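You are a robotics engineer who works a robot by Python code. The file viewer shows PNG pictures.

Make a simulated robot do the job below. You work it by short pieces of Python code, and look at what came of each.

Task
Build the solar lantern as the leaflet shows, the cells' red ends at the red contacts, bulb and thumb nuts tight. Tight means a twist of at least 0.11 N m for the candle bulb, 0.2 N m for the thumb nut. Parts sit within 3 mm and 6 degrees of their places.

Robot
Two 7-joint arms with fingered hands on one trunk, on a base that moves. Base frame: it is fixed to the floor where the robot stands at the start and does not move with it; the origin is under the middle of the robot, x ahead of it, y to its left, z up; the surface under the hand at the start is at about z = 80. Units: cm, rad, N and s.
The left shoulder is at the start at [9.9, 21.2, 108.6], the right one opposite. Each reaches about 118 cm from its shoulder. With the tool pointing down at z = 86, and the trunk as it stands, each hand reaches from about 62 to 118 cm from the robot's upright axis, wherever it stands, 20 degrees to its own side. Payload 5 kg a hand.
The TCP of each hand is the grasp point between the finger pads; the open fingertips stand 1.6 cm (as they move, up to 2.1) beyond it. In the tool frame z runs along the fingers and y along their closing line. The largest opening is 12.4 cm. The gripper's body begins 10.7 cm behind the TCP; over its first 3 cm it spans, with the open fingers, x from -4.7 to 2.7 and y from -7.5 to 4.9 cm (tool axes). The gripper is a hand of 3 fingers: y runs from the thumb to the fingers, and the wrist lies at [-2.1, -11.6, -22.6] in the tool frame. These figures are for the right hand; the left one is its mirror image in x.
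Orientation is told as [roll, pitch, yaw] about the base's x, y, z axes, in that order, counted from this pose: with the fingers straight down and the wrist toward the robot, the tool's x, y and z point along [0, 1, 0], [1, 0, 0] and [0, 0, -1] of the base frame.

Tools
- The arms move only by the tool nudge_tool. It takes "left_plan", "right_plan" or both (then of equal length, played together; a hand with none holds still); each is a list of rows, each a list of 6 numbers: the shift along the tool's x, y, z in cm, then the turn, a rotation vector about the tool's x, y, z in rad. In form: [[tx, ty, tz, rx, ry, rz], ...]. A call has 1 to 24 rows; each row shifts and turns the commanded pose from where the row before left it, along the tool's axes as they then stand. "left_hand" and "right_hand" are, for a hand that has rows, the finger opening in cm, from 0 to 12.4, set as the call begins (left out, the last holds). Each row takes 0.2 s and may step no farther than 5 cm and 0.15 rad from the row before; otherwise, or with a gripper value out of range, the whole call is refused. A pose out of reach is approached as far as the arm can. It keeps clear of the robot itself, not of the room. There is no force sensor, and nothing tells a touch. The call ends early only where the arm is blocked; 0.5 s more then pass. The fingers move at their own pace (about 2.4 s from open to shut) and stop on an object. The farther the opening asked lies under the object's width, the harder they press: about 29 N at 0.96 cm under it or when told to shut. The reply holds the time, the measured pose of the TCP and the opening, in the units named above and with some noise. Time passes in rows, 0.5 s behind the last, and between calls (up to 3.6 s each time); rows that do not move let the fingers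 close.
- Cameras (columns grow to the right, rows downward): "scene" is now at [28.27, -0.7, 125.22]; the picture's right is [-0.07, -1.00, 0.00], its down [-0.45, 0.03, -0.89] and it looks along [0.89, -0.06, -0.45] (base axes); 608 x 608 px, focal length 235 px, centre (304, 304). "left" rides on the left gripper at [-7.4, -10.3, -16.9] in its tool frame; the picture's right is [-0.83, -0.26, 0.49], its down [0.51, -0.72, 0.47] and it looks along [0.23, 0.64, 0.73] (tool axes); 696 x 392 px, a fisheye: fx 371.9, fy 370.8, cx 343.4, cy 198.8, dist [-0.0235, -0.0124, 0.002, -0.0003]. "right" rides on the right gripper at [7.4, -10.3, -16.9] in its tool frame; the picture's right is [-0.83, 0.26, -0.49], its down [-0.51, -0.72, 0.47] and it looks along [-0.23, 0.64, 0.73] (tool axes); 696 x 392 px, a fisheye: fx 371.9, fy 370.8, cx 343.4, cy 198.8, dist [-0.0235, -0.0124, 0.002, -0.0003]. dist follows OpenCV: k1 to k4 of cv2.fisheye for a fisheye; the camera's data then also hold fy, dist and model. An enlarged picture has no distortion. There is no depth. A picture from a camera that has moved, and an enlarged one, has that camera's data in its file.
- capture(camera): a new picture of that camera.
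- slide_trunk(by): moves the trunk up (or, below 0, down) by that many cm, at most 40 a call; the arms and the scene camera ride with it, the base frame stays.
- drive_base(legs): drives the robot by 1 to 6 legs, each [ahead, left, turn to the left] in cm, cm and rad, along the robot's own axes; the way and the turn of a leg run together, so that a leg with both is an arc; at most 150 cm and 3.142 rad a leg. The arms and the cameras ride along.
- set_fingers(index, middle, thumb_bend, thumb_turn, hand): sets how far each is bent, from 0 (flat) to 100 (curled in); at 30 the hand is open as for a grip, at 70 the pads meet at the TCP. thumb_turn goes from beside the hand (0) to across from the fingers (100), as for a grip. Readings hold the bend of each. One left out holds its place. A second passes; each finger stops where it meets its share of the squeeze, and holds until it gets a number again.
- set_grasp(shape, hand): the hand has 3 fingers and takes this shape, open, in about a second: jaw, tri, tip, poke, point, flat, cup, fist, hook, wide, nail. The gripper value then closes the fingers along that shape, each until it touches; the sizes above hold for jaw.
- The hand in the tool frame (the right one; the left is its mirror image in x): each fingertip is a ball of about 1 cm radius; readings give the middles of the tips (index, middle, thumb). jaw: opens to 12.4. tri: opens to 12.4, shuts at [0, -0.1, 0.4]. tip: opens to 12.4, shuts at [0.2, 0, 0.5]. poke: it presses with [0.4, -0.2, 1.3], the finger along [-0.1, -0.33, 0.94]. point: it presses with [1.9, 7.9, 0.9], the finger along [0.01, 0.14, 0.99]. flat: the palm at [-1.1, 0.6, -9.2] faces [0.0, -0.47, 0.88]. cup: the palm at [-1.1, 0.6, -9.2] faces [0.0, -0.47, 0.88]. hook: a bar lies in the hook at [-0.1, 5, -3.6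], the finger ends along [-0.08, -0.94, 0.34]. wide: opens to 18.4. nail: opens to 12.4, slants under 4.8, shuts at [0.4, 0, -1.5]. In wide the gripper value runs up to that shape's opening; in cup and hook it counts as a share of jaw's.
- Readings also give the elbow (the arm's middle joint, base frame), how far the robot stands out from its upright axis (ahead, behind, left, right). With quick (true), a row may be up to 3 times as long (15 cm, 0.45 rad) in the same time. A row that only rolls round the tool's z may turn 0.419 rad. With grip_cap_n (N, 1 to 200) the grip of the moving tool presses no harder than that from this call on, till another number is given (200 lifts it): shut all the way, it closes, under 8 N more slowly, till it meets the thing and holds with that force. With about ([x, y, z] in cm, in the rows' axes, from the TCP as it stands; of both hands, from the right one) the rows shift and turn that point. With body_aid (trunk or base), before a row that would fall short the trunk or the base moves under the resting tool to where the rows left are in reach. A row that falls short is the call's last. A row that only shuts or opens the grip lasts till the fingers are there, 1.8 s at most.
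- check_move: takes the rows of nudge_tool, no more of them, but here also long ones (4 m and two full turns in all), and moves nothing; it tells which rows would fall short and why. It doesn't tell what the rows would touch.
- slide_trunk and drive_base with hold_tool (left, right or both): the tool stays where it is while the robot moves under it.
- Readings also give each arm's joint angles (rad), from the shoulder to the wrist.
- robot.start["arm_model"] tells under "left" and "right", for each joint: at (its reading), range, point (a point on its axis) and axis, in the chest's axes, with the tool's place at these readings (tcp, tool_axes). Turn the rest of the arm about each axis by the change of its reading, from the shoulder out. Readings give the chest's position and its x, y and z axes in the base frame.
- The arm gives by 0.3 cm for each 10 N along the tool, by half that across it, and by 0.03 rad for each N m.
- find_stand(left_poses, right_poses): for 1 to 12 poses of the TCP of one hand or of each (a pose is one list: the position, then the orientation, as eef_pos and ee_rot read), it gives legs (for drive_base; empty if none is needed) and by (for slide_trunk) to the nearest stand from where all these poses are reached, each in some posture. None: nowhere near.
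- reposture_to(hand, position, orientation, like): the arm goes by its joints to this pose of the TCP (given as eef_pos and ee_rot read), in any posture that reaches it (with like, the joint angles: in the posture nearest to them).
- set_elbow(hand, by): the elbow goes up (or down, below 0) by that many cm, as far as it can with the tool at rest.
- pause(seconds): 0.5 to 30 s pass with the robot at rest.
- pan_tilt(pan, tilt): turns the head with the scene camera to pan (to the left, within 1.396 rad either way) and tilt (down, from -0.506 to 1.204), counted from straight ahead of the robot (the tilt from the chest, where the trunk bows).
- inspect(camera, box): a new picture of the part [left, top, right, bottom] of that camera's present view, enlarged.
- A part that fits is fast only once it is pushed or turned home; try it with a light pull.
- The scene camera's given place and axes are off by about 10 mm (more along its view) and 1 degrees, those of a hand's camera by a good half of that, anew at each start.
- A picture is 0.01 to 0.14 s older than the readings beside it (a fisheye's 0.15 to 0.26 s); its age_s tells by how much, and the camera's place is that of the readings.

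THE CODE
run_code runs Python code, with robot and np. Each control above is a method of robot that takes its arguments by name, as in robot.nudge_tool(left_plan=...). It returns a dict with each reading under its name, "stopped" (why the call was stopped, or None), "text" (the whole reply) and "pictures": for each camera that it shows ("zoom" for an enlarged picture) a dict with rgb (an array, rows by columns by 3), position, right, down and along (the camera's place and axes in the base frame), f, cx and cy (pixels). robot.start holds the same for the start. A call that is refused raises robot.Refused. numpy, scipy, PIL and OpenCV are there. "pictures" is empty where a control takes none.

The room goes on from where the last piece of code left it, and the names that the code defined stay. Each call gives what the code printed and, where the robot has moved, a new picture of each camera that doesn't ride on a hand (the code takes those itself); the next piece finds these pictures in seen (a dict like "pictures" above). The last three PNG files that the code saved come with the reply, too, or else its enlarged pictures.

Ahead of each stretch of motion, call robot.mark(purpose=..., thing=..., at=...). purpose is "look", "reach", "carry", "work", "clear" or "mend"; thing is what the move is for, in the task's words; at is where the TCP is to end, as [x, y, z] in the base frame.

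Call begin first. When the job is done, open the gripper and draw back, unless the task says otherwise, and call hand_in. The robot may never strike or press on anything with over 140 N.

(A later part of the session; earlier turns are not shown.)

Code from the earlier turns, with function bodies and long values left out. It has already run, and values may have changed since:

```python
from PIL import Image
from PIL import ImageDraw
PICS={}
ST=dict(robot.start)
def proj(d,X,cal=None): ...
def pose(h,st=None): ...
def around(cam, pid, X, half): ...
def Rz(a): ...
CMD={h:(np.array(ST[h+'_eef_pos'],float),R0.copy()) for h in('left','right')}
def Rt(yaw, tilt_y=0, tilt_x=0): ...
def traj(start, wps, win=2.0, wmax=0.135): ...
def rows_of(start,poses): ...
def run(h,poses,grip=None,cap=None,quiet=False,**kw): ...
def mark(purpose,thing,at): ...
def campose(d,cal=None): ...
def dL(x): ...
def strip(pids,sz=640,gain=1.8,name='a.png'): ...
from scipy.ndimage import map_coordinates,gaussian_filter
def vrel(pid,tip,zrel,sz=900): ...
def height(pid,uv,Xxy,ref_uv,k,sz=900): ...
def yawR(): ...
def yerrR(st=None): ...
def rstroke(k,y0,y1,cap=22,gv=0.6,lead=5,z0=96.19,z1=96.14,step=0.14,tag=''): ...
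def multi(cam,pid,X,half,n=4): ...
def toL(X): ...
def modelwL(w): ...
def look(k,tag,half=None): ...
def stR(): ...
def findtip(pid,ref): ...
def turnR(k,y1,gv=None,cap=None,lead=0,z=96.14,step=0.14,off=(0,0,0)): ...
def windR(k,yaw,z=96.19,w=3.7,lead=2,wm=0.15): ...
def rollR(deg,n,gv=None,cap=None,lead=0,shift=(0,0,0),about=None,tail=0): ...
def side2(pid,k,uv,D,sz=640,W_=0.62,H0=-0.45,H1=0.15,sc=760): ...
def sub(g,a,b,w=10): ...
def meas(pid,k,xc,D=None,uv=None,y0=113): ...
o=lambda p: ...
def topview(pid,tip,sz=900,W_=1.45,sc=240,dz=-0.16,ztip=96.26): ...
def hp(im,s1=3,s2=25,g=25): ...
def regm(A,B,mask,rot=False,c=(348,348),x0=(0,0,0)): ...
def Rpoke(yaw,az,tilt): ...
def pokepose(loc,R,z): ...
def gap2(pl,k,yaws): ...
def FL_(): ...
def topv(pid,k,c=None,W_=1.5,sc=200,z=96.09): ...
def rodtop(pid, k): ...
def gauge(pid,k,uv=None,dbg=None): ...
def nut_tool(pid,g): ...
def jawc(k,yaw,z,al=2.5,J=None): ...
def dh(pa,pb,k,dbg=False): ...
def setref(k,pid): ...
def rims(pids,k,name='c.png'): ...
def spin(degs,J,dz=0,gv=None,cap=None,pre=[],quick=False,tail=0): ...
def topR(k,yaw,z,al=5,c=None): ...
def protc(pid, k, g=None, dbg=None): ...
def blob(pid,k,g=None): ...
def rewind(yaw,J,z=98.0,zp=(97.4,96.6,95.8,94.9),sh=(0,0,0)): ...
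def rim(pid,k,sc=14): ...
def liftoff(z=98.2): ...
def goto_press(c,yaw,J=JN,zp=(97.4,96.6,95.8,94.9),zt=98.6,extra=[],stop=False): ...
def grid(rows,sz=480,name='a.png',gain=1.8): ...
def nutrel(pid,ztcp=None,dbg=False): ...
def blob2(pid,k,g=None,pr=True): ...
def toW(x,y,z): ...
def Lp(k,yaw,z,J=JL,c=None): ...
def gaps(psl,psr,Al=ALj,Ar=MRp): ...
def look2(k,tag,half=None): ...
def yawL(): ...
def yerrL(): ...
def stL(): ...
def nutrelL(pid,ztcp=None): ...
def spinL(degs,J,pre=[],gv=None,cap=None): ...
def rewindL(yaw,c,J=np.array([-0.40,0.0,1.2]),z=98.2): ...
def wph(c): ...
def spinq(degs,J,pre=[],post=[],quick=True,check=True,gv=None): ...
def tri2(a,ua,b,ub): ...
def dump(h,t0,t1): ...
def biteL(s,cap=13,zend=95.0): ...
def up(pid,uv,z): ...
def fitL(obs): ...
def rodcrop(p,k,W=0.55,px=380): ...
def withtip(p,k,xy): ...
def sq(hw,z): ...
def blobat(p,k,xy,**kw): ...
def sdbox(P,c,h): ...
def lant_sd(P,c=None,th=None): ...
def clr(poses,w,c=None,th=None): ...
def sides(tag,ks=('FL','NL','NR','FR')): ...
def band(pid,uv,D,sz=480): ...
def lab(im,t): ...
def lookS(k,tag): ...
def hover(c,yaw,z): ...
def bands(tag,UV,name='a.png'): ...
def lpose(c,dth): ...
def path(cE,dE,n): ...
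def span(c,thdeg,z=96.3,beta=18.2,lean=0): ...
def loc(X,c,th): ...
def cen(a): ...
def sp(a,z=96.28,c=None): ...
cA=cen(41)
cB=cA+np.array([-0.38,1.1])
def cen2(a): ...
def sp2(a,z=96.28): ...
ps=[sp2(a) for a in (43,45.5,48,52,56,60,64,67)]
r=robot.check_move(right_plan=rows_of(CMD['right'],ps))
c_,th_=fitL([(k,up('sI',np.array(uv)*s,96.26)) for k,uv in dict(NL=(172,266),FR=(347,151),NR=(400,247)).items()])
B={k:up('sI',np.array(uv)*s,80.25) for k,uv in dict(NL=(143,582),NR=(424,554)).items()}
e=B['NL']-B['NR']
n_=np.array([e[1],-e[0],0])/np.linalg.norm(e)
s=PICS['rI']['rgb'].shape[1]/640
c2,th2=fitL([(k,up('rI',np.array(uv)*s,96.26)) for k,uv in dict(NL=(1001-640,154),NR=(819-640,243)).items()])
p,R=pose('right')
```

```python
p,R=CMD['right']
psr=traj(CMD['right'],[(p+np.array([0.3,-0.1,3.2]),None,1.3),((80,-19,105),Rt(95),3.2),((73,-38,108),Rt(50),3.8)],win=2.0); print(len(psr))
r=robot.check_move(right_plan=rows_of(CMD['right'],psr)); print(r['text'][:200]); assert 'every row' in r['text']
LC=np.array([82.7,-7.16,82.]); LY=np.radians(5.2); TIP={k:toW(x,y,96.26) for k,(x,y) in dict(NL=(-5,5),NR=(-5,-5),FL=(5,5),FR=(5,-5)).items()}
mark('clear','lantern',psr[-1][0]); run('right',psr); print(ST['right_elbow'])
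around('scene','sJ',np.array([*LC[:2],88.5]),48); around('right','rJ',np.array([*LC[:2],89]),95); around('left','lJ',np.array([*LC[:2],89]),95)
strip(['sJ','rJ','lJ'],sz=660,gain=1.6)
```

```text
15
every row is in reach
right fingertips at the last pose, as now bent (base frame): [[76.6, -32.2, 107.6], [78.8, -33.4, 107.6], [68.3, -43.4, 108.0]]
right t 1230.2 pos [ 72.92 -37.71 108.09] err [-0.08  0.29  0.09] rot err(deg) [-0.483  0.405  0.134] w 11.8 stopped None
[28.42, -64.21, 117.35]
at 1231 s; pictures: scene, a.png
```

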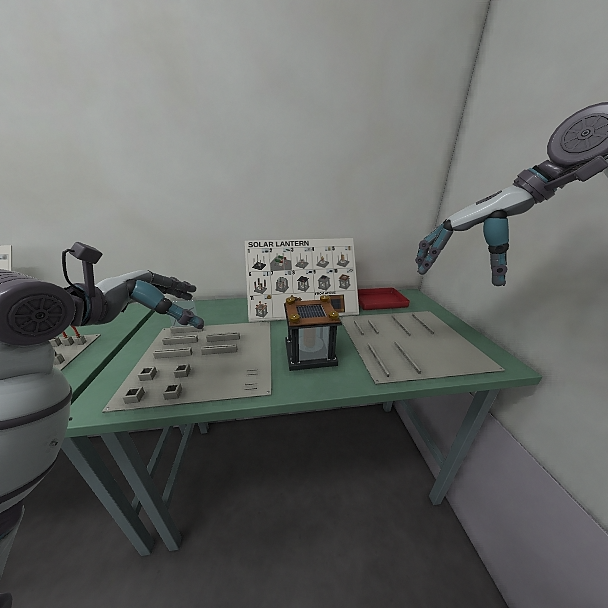

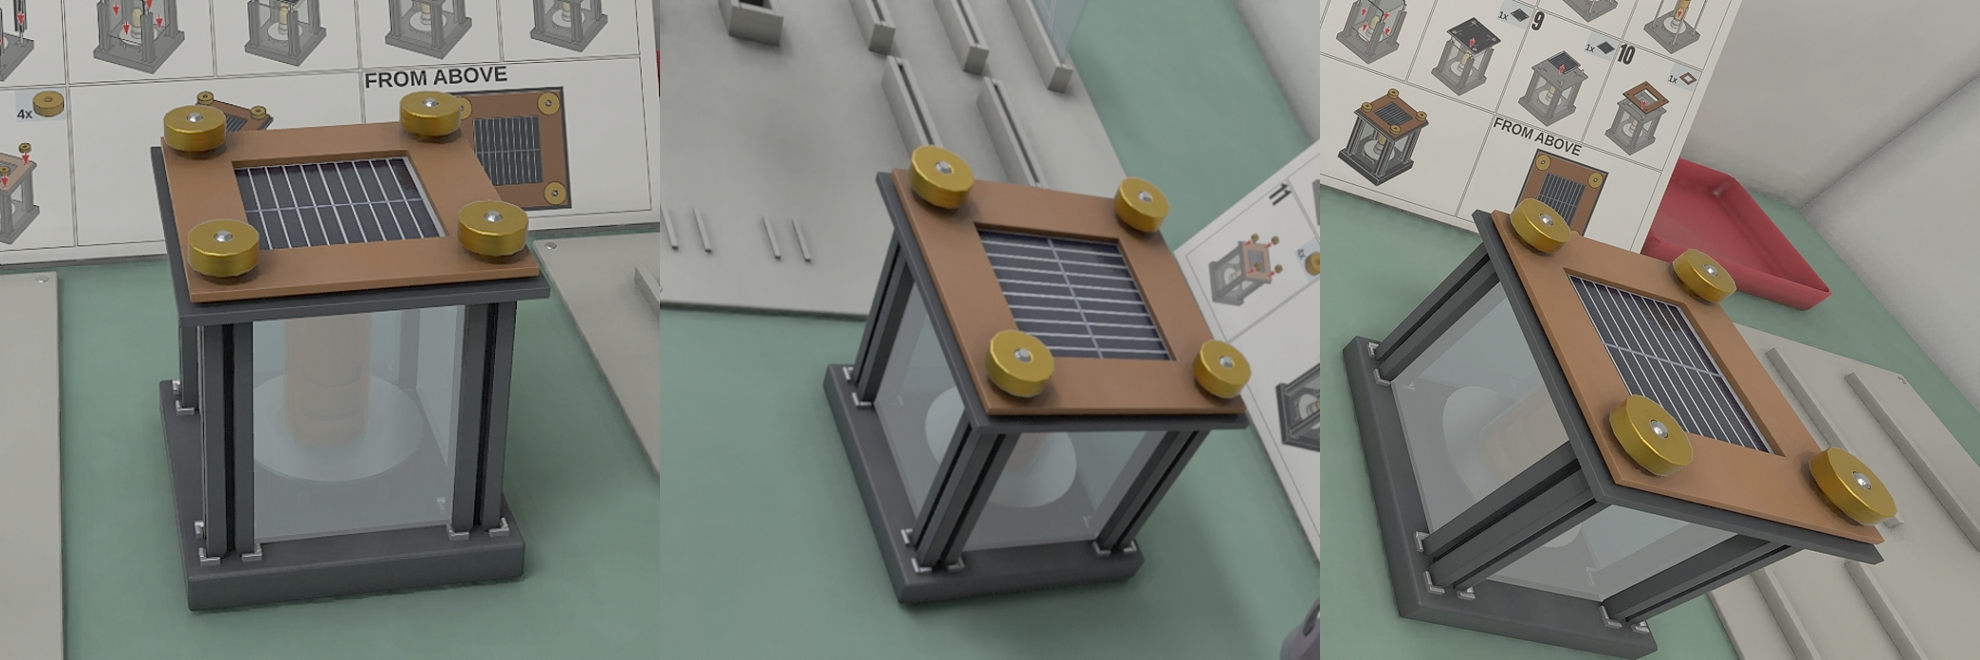

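```python
for k in TIP:
    X=np.array([*TIP[k][:2],95.9])
    around('left','lK'+k,X,26); around('right','rK'+k,X,26)
grid([['lK'+k for k in TIP],['rK'+k for k in TIP]],sz=490,gain=1.6)
print([ (k,PICS['lK'+k]['rgb'].shape) for k in TIP])
```

```text
[('NL', (696, 696, 3)), ('NR', (696, 696, 3)), ('FL', (696, 696, 3)), ('FR', (696, 696, 3))]
at 1235 s; pictures: a.png
```

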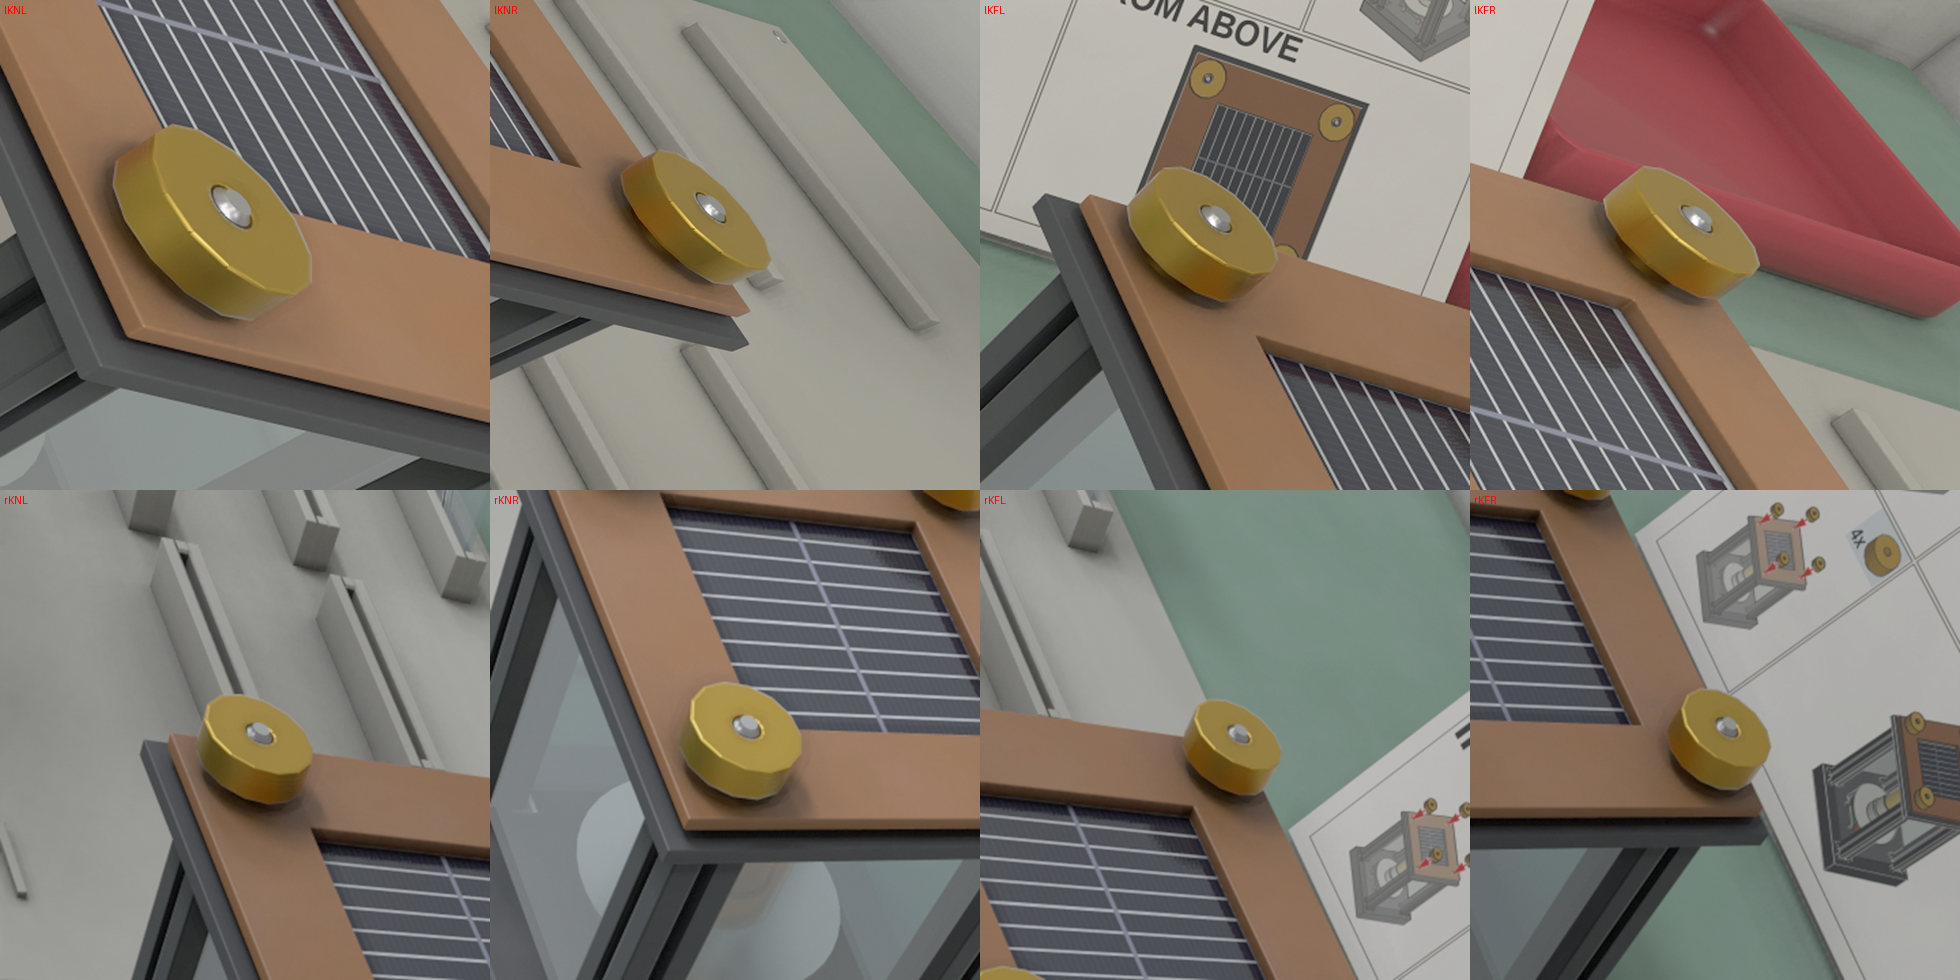

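```python
cam0=campose(PICS['lSXNL'])[0]; th0=-63.8; c0=np.array([85.8,-12.65])
off=dict(FL=-7.0,NL=6.0,NR=9.3,FR=5.0); LOCN=dict(NL=(-5,5),NR=(-5,-5),FL=(5,5),FR=(5,-5)); ph0={}
for k in off:
    P=c0+Rz(np.radians(th0))[:2,:2]@np.array(LOCN[k]); g=np.degrees(np.arctan2(*(cam0[:2]-P)[::-1])); ph0[k]=(g+off[k]-th0)%(360/14)
print(ph0)
def top(pid,uv,k,sc=150,h=1.6):
    d=PICS[pid]; C=up(pid,np.array(uv)*d['rgb'].shape[1]/490,96.2); C[2]=96.09
    g=np.arange(-h,h,1/sc); ex=np.array([np.cos(LY),np.sin(LY),0]); ey=np.array([-np.sin(LY),np.cos(LY),0])
    q=proj(d,C+g[None,:,None]*ex-g[:,None,None]*ey)-0.5
    im=np.stack([map_coordinates(d['rgb'][...,i].astype(float),[q[...,1],q[...,0]],order=3) for i in range(3)],-1)
    im=Image.fromarray((255*(np.clip(im,0,255)/255)**(1/1.6)).astype(np.uint8)); dr=ImageDraw.Draw(im)
    for j in range(14):
        a=np.radians(ph0[k]+j*360/14); dr.line([((h+r*np.cos(a))*sc,(h-r*np.sin(a))*sc) for r in (0.8,1.12)],fill=(0,0,255)); dr.line([((h+r*np.cos(a))*sc,(h-r*np.sin(a))*sc) for r in (1.42,1.58)],fill=(0,0,255))
    dr.text((4,4),pid,fill=(255,0,0)); return np.array(im)
UL=dict(NL=(233,204),NR=(712-490,206),FL=(1216-980,217),FR=(1698-1470,217)); UR=dict(NL=(258,731-490),NR=(746-490,725-490),FL=(1240-980,732-490),FR=(1727-1470,725-490))
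Image.fromarray(np.vstack([np.hstack([top('lK'+k,UL[k],k) for k in TIP]),np.hstack([top('rK'+k,UR[k],k) for k in TIP])])).save('a.png')
```

```text
{'FL': np.float64(6.692309199182489), 'NL': np.float64(13.944782986838057), 'NR': np.float64(15.929152631094325), 'FR': np.float64(22.119460514077154)}
at 1235 s; pictures: a.png
```

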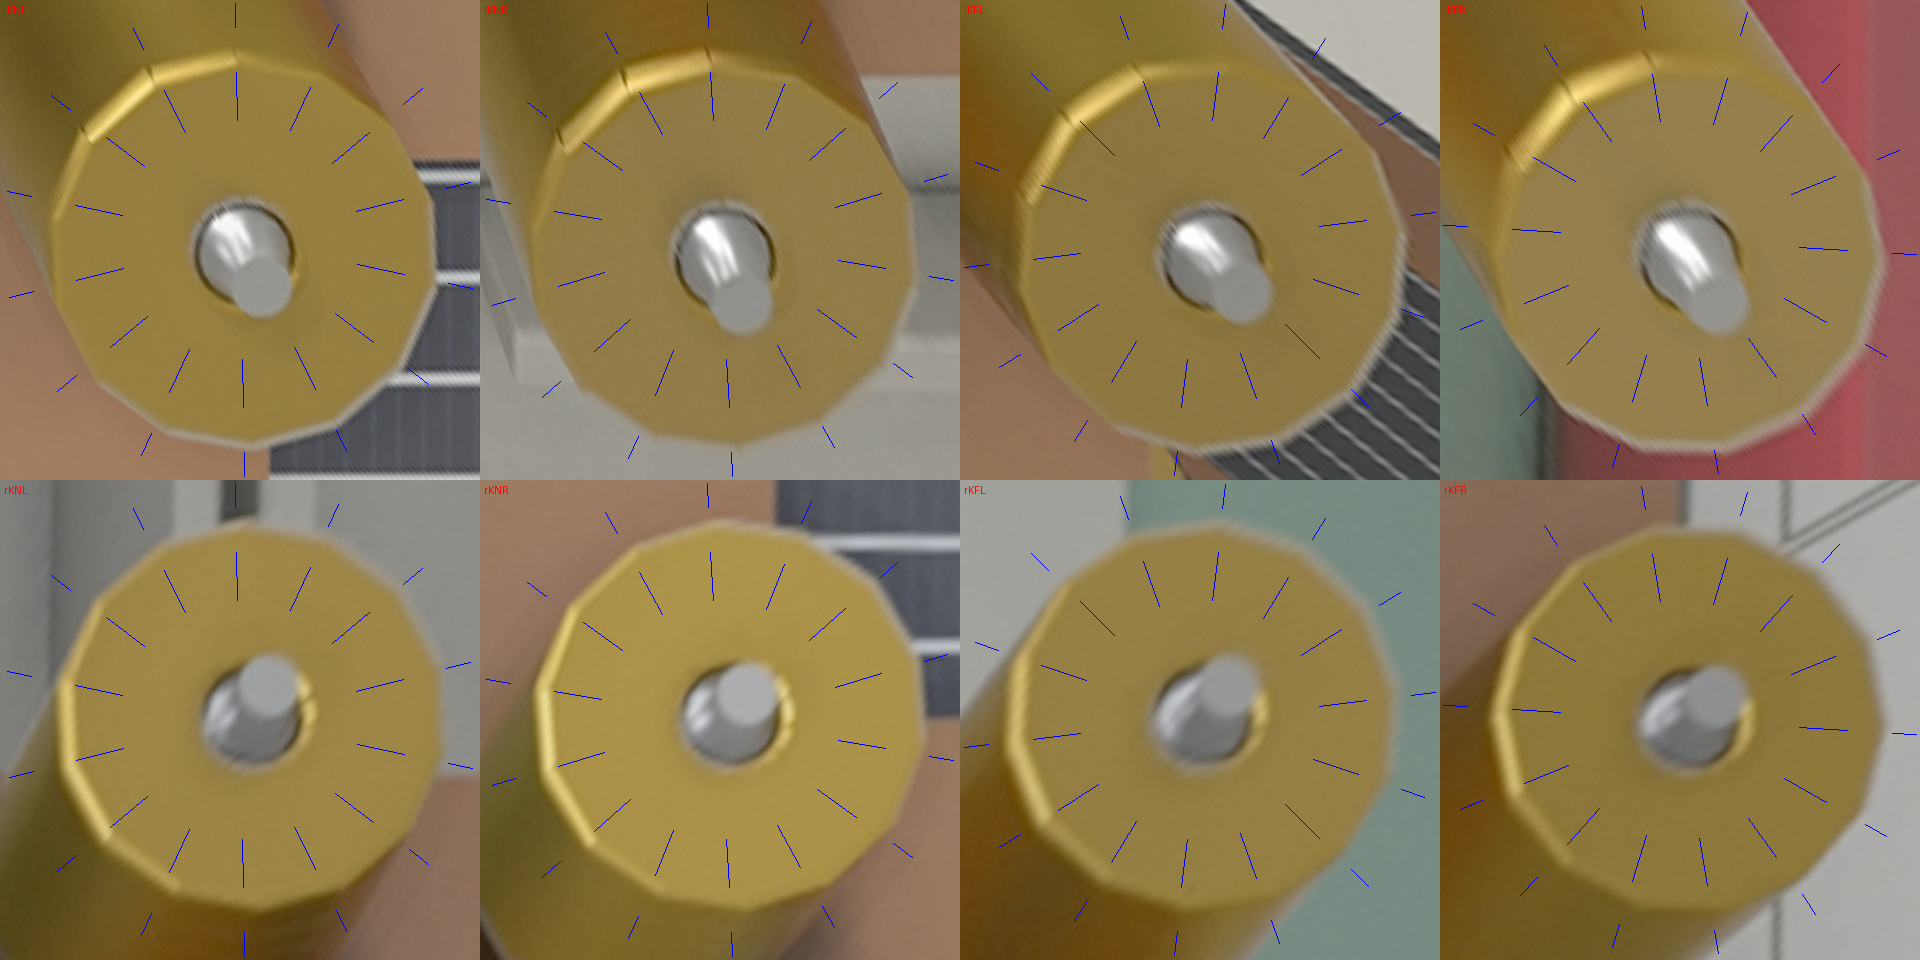

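```python
p=robot.capture(camera='scene')['pictures']['scene']['rgb']; p0=robot.start['pictures']['scene']['rgb']
box=(90,220,550,430)
Image.fromarray(np.vstack([np.array(Image.fromarray(x).crop(box).resize((1610,735),Image.BICUBIC)) for x in (p0,p)])).save('a.png')
around('scene','sK',np.array([102,25,86]),28); around('right','rK',np.array([100,24,86]),40); strip(['sK','rK'],sz=600,name='b.png')
```

```text
at 1238 s; pictures: a.png, b.png
```

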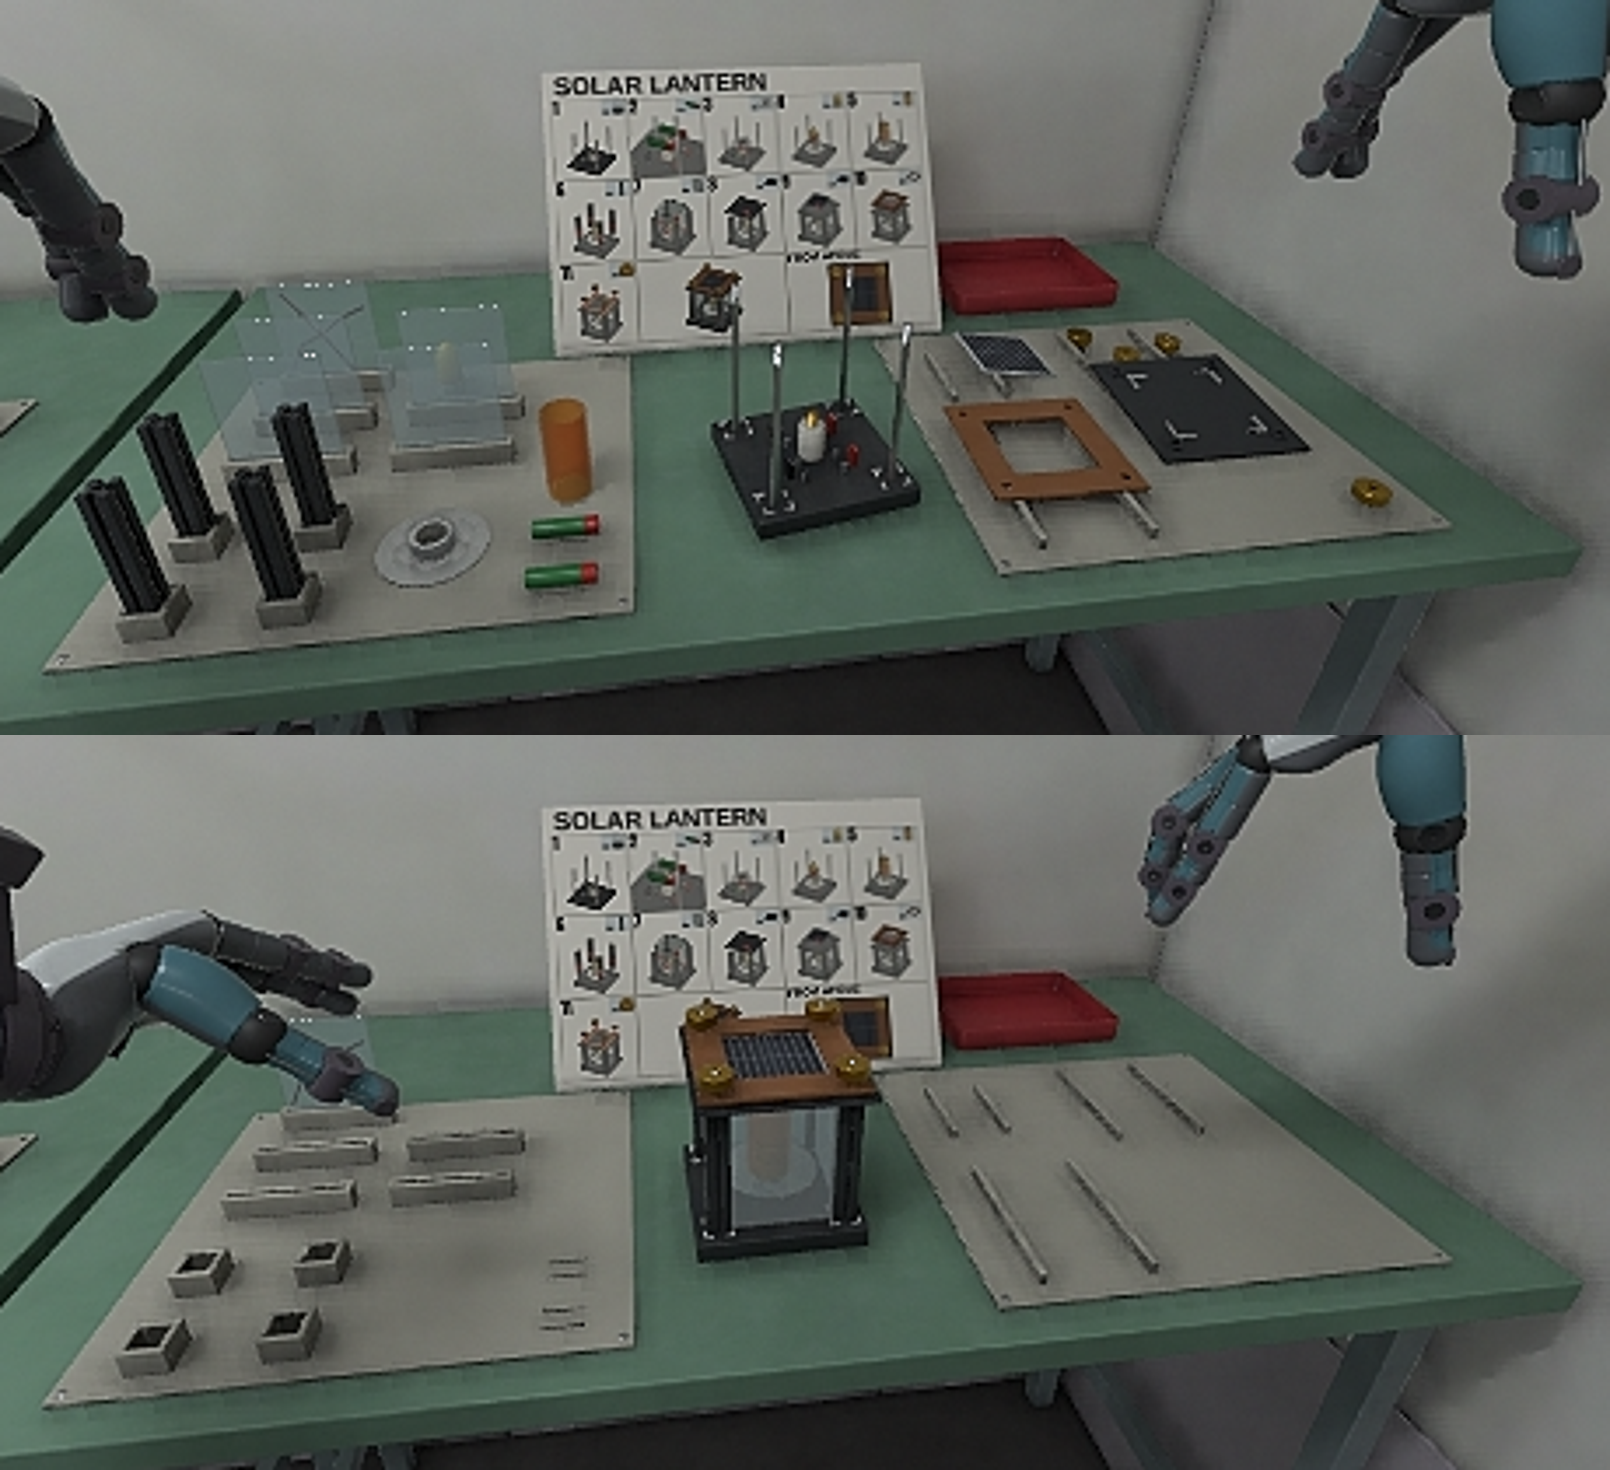

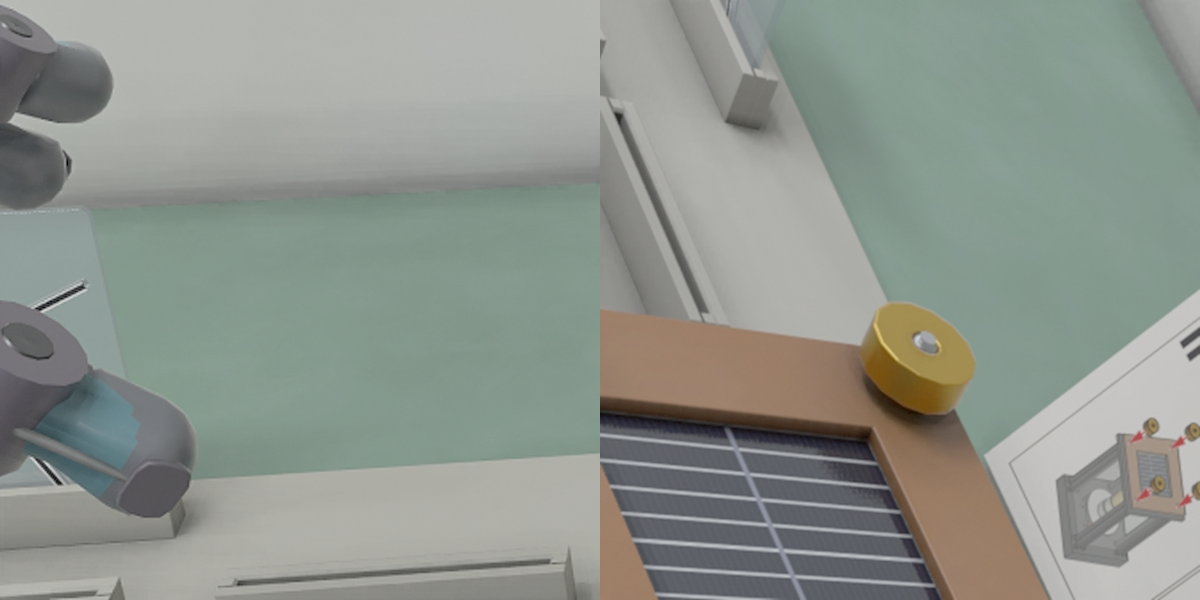

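Request:
hand_in()

```text
Handed in.
```

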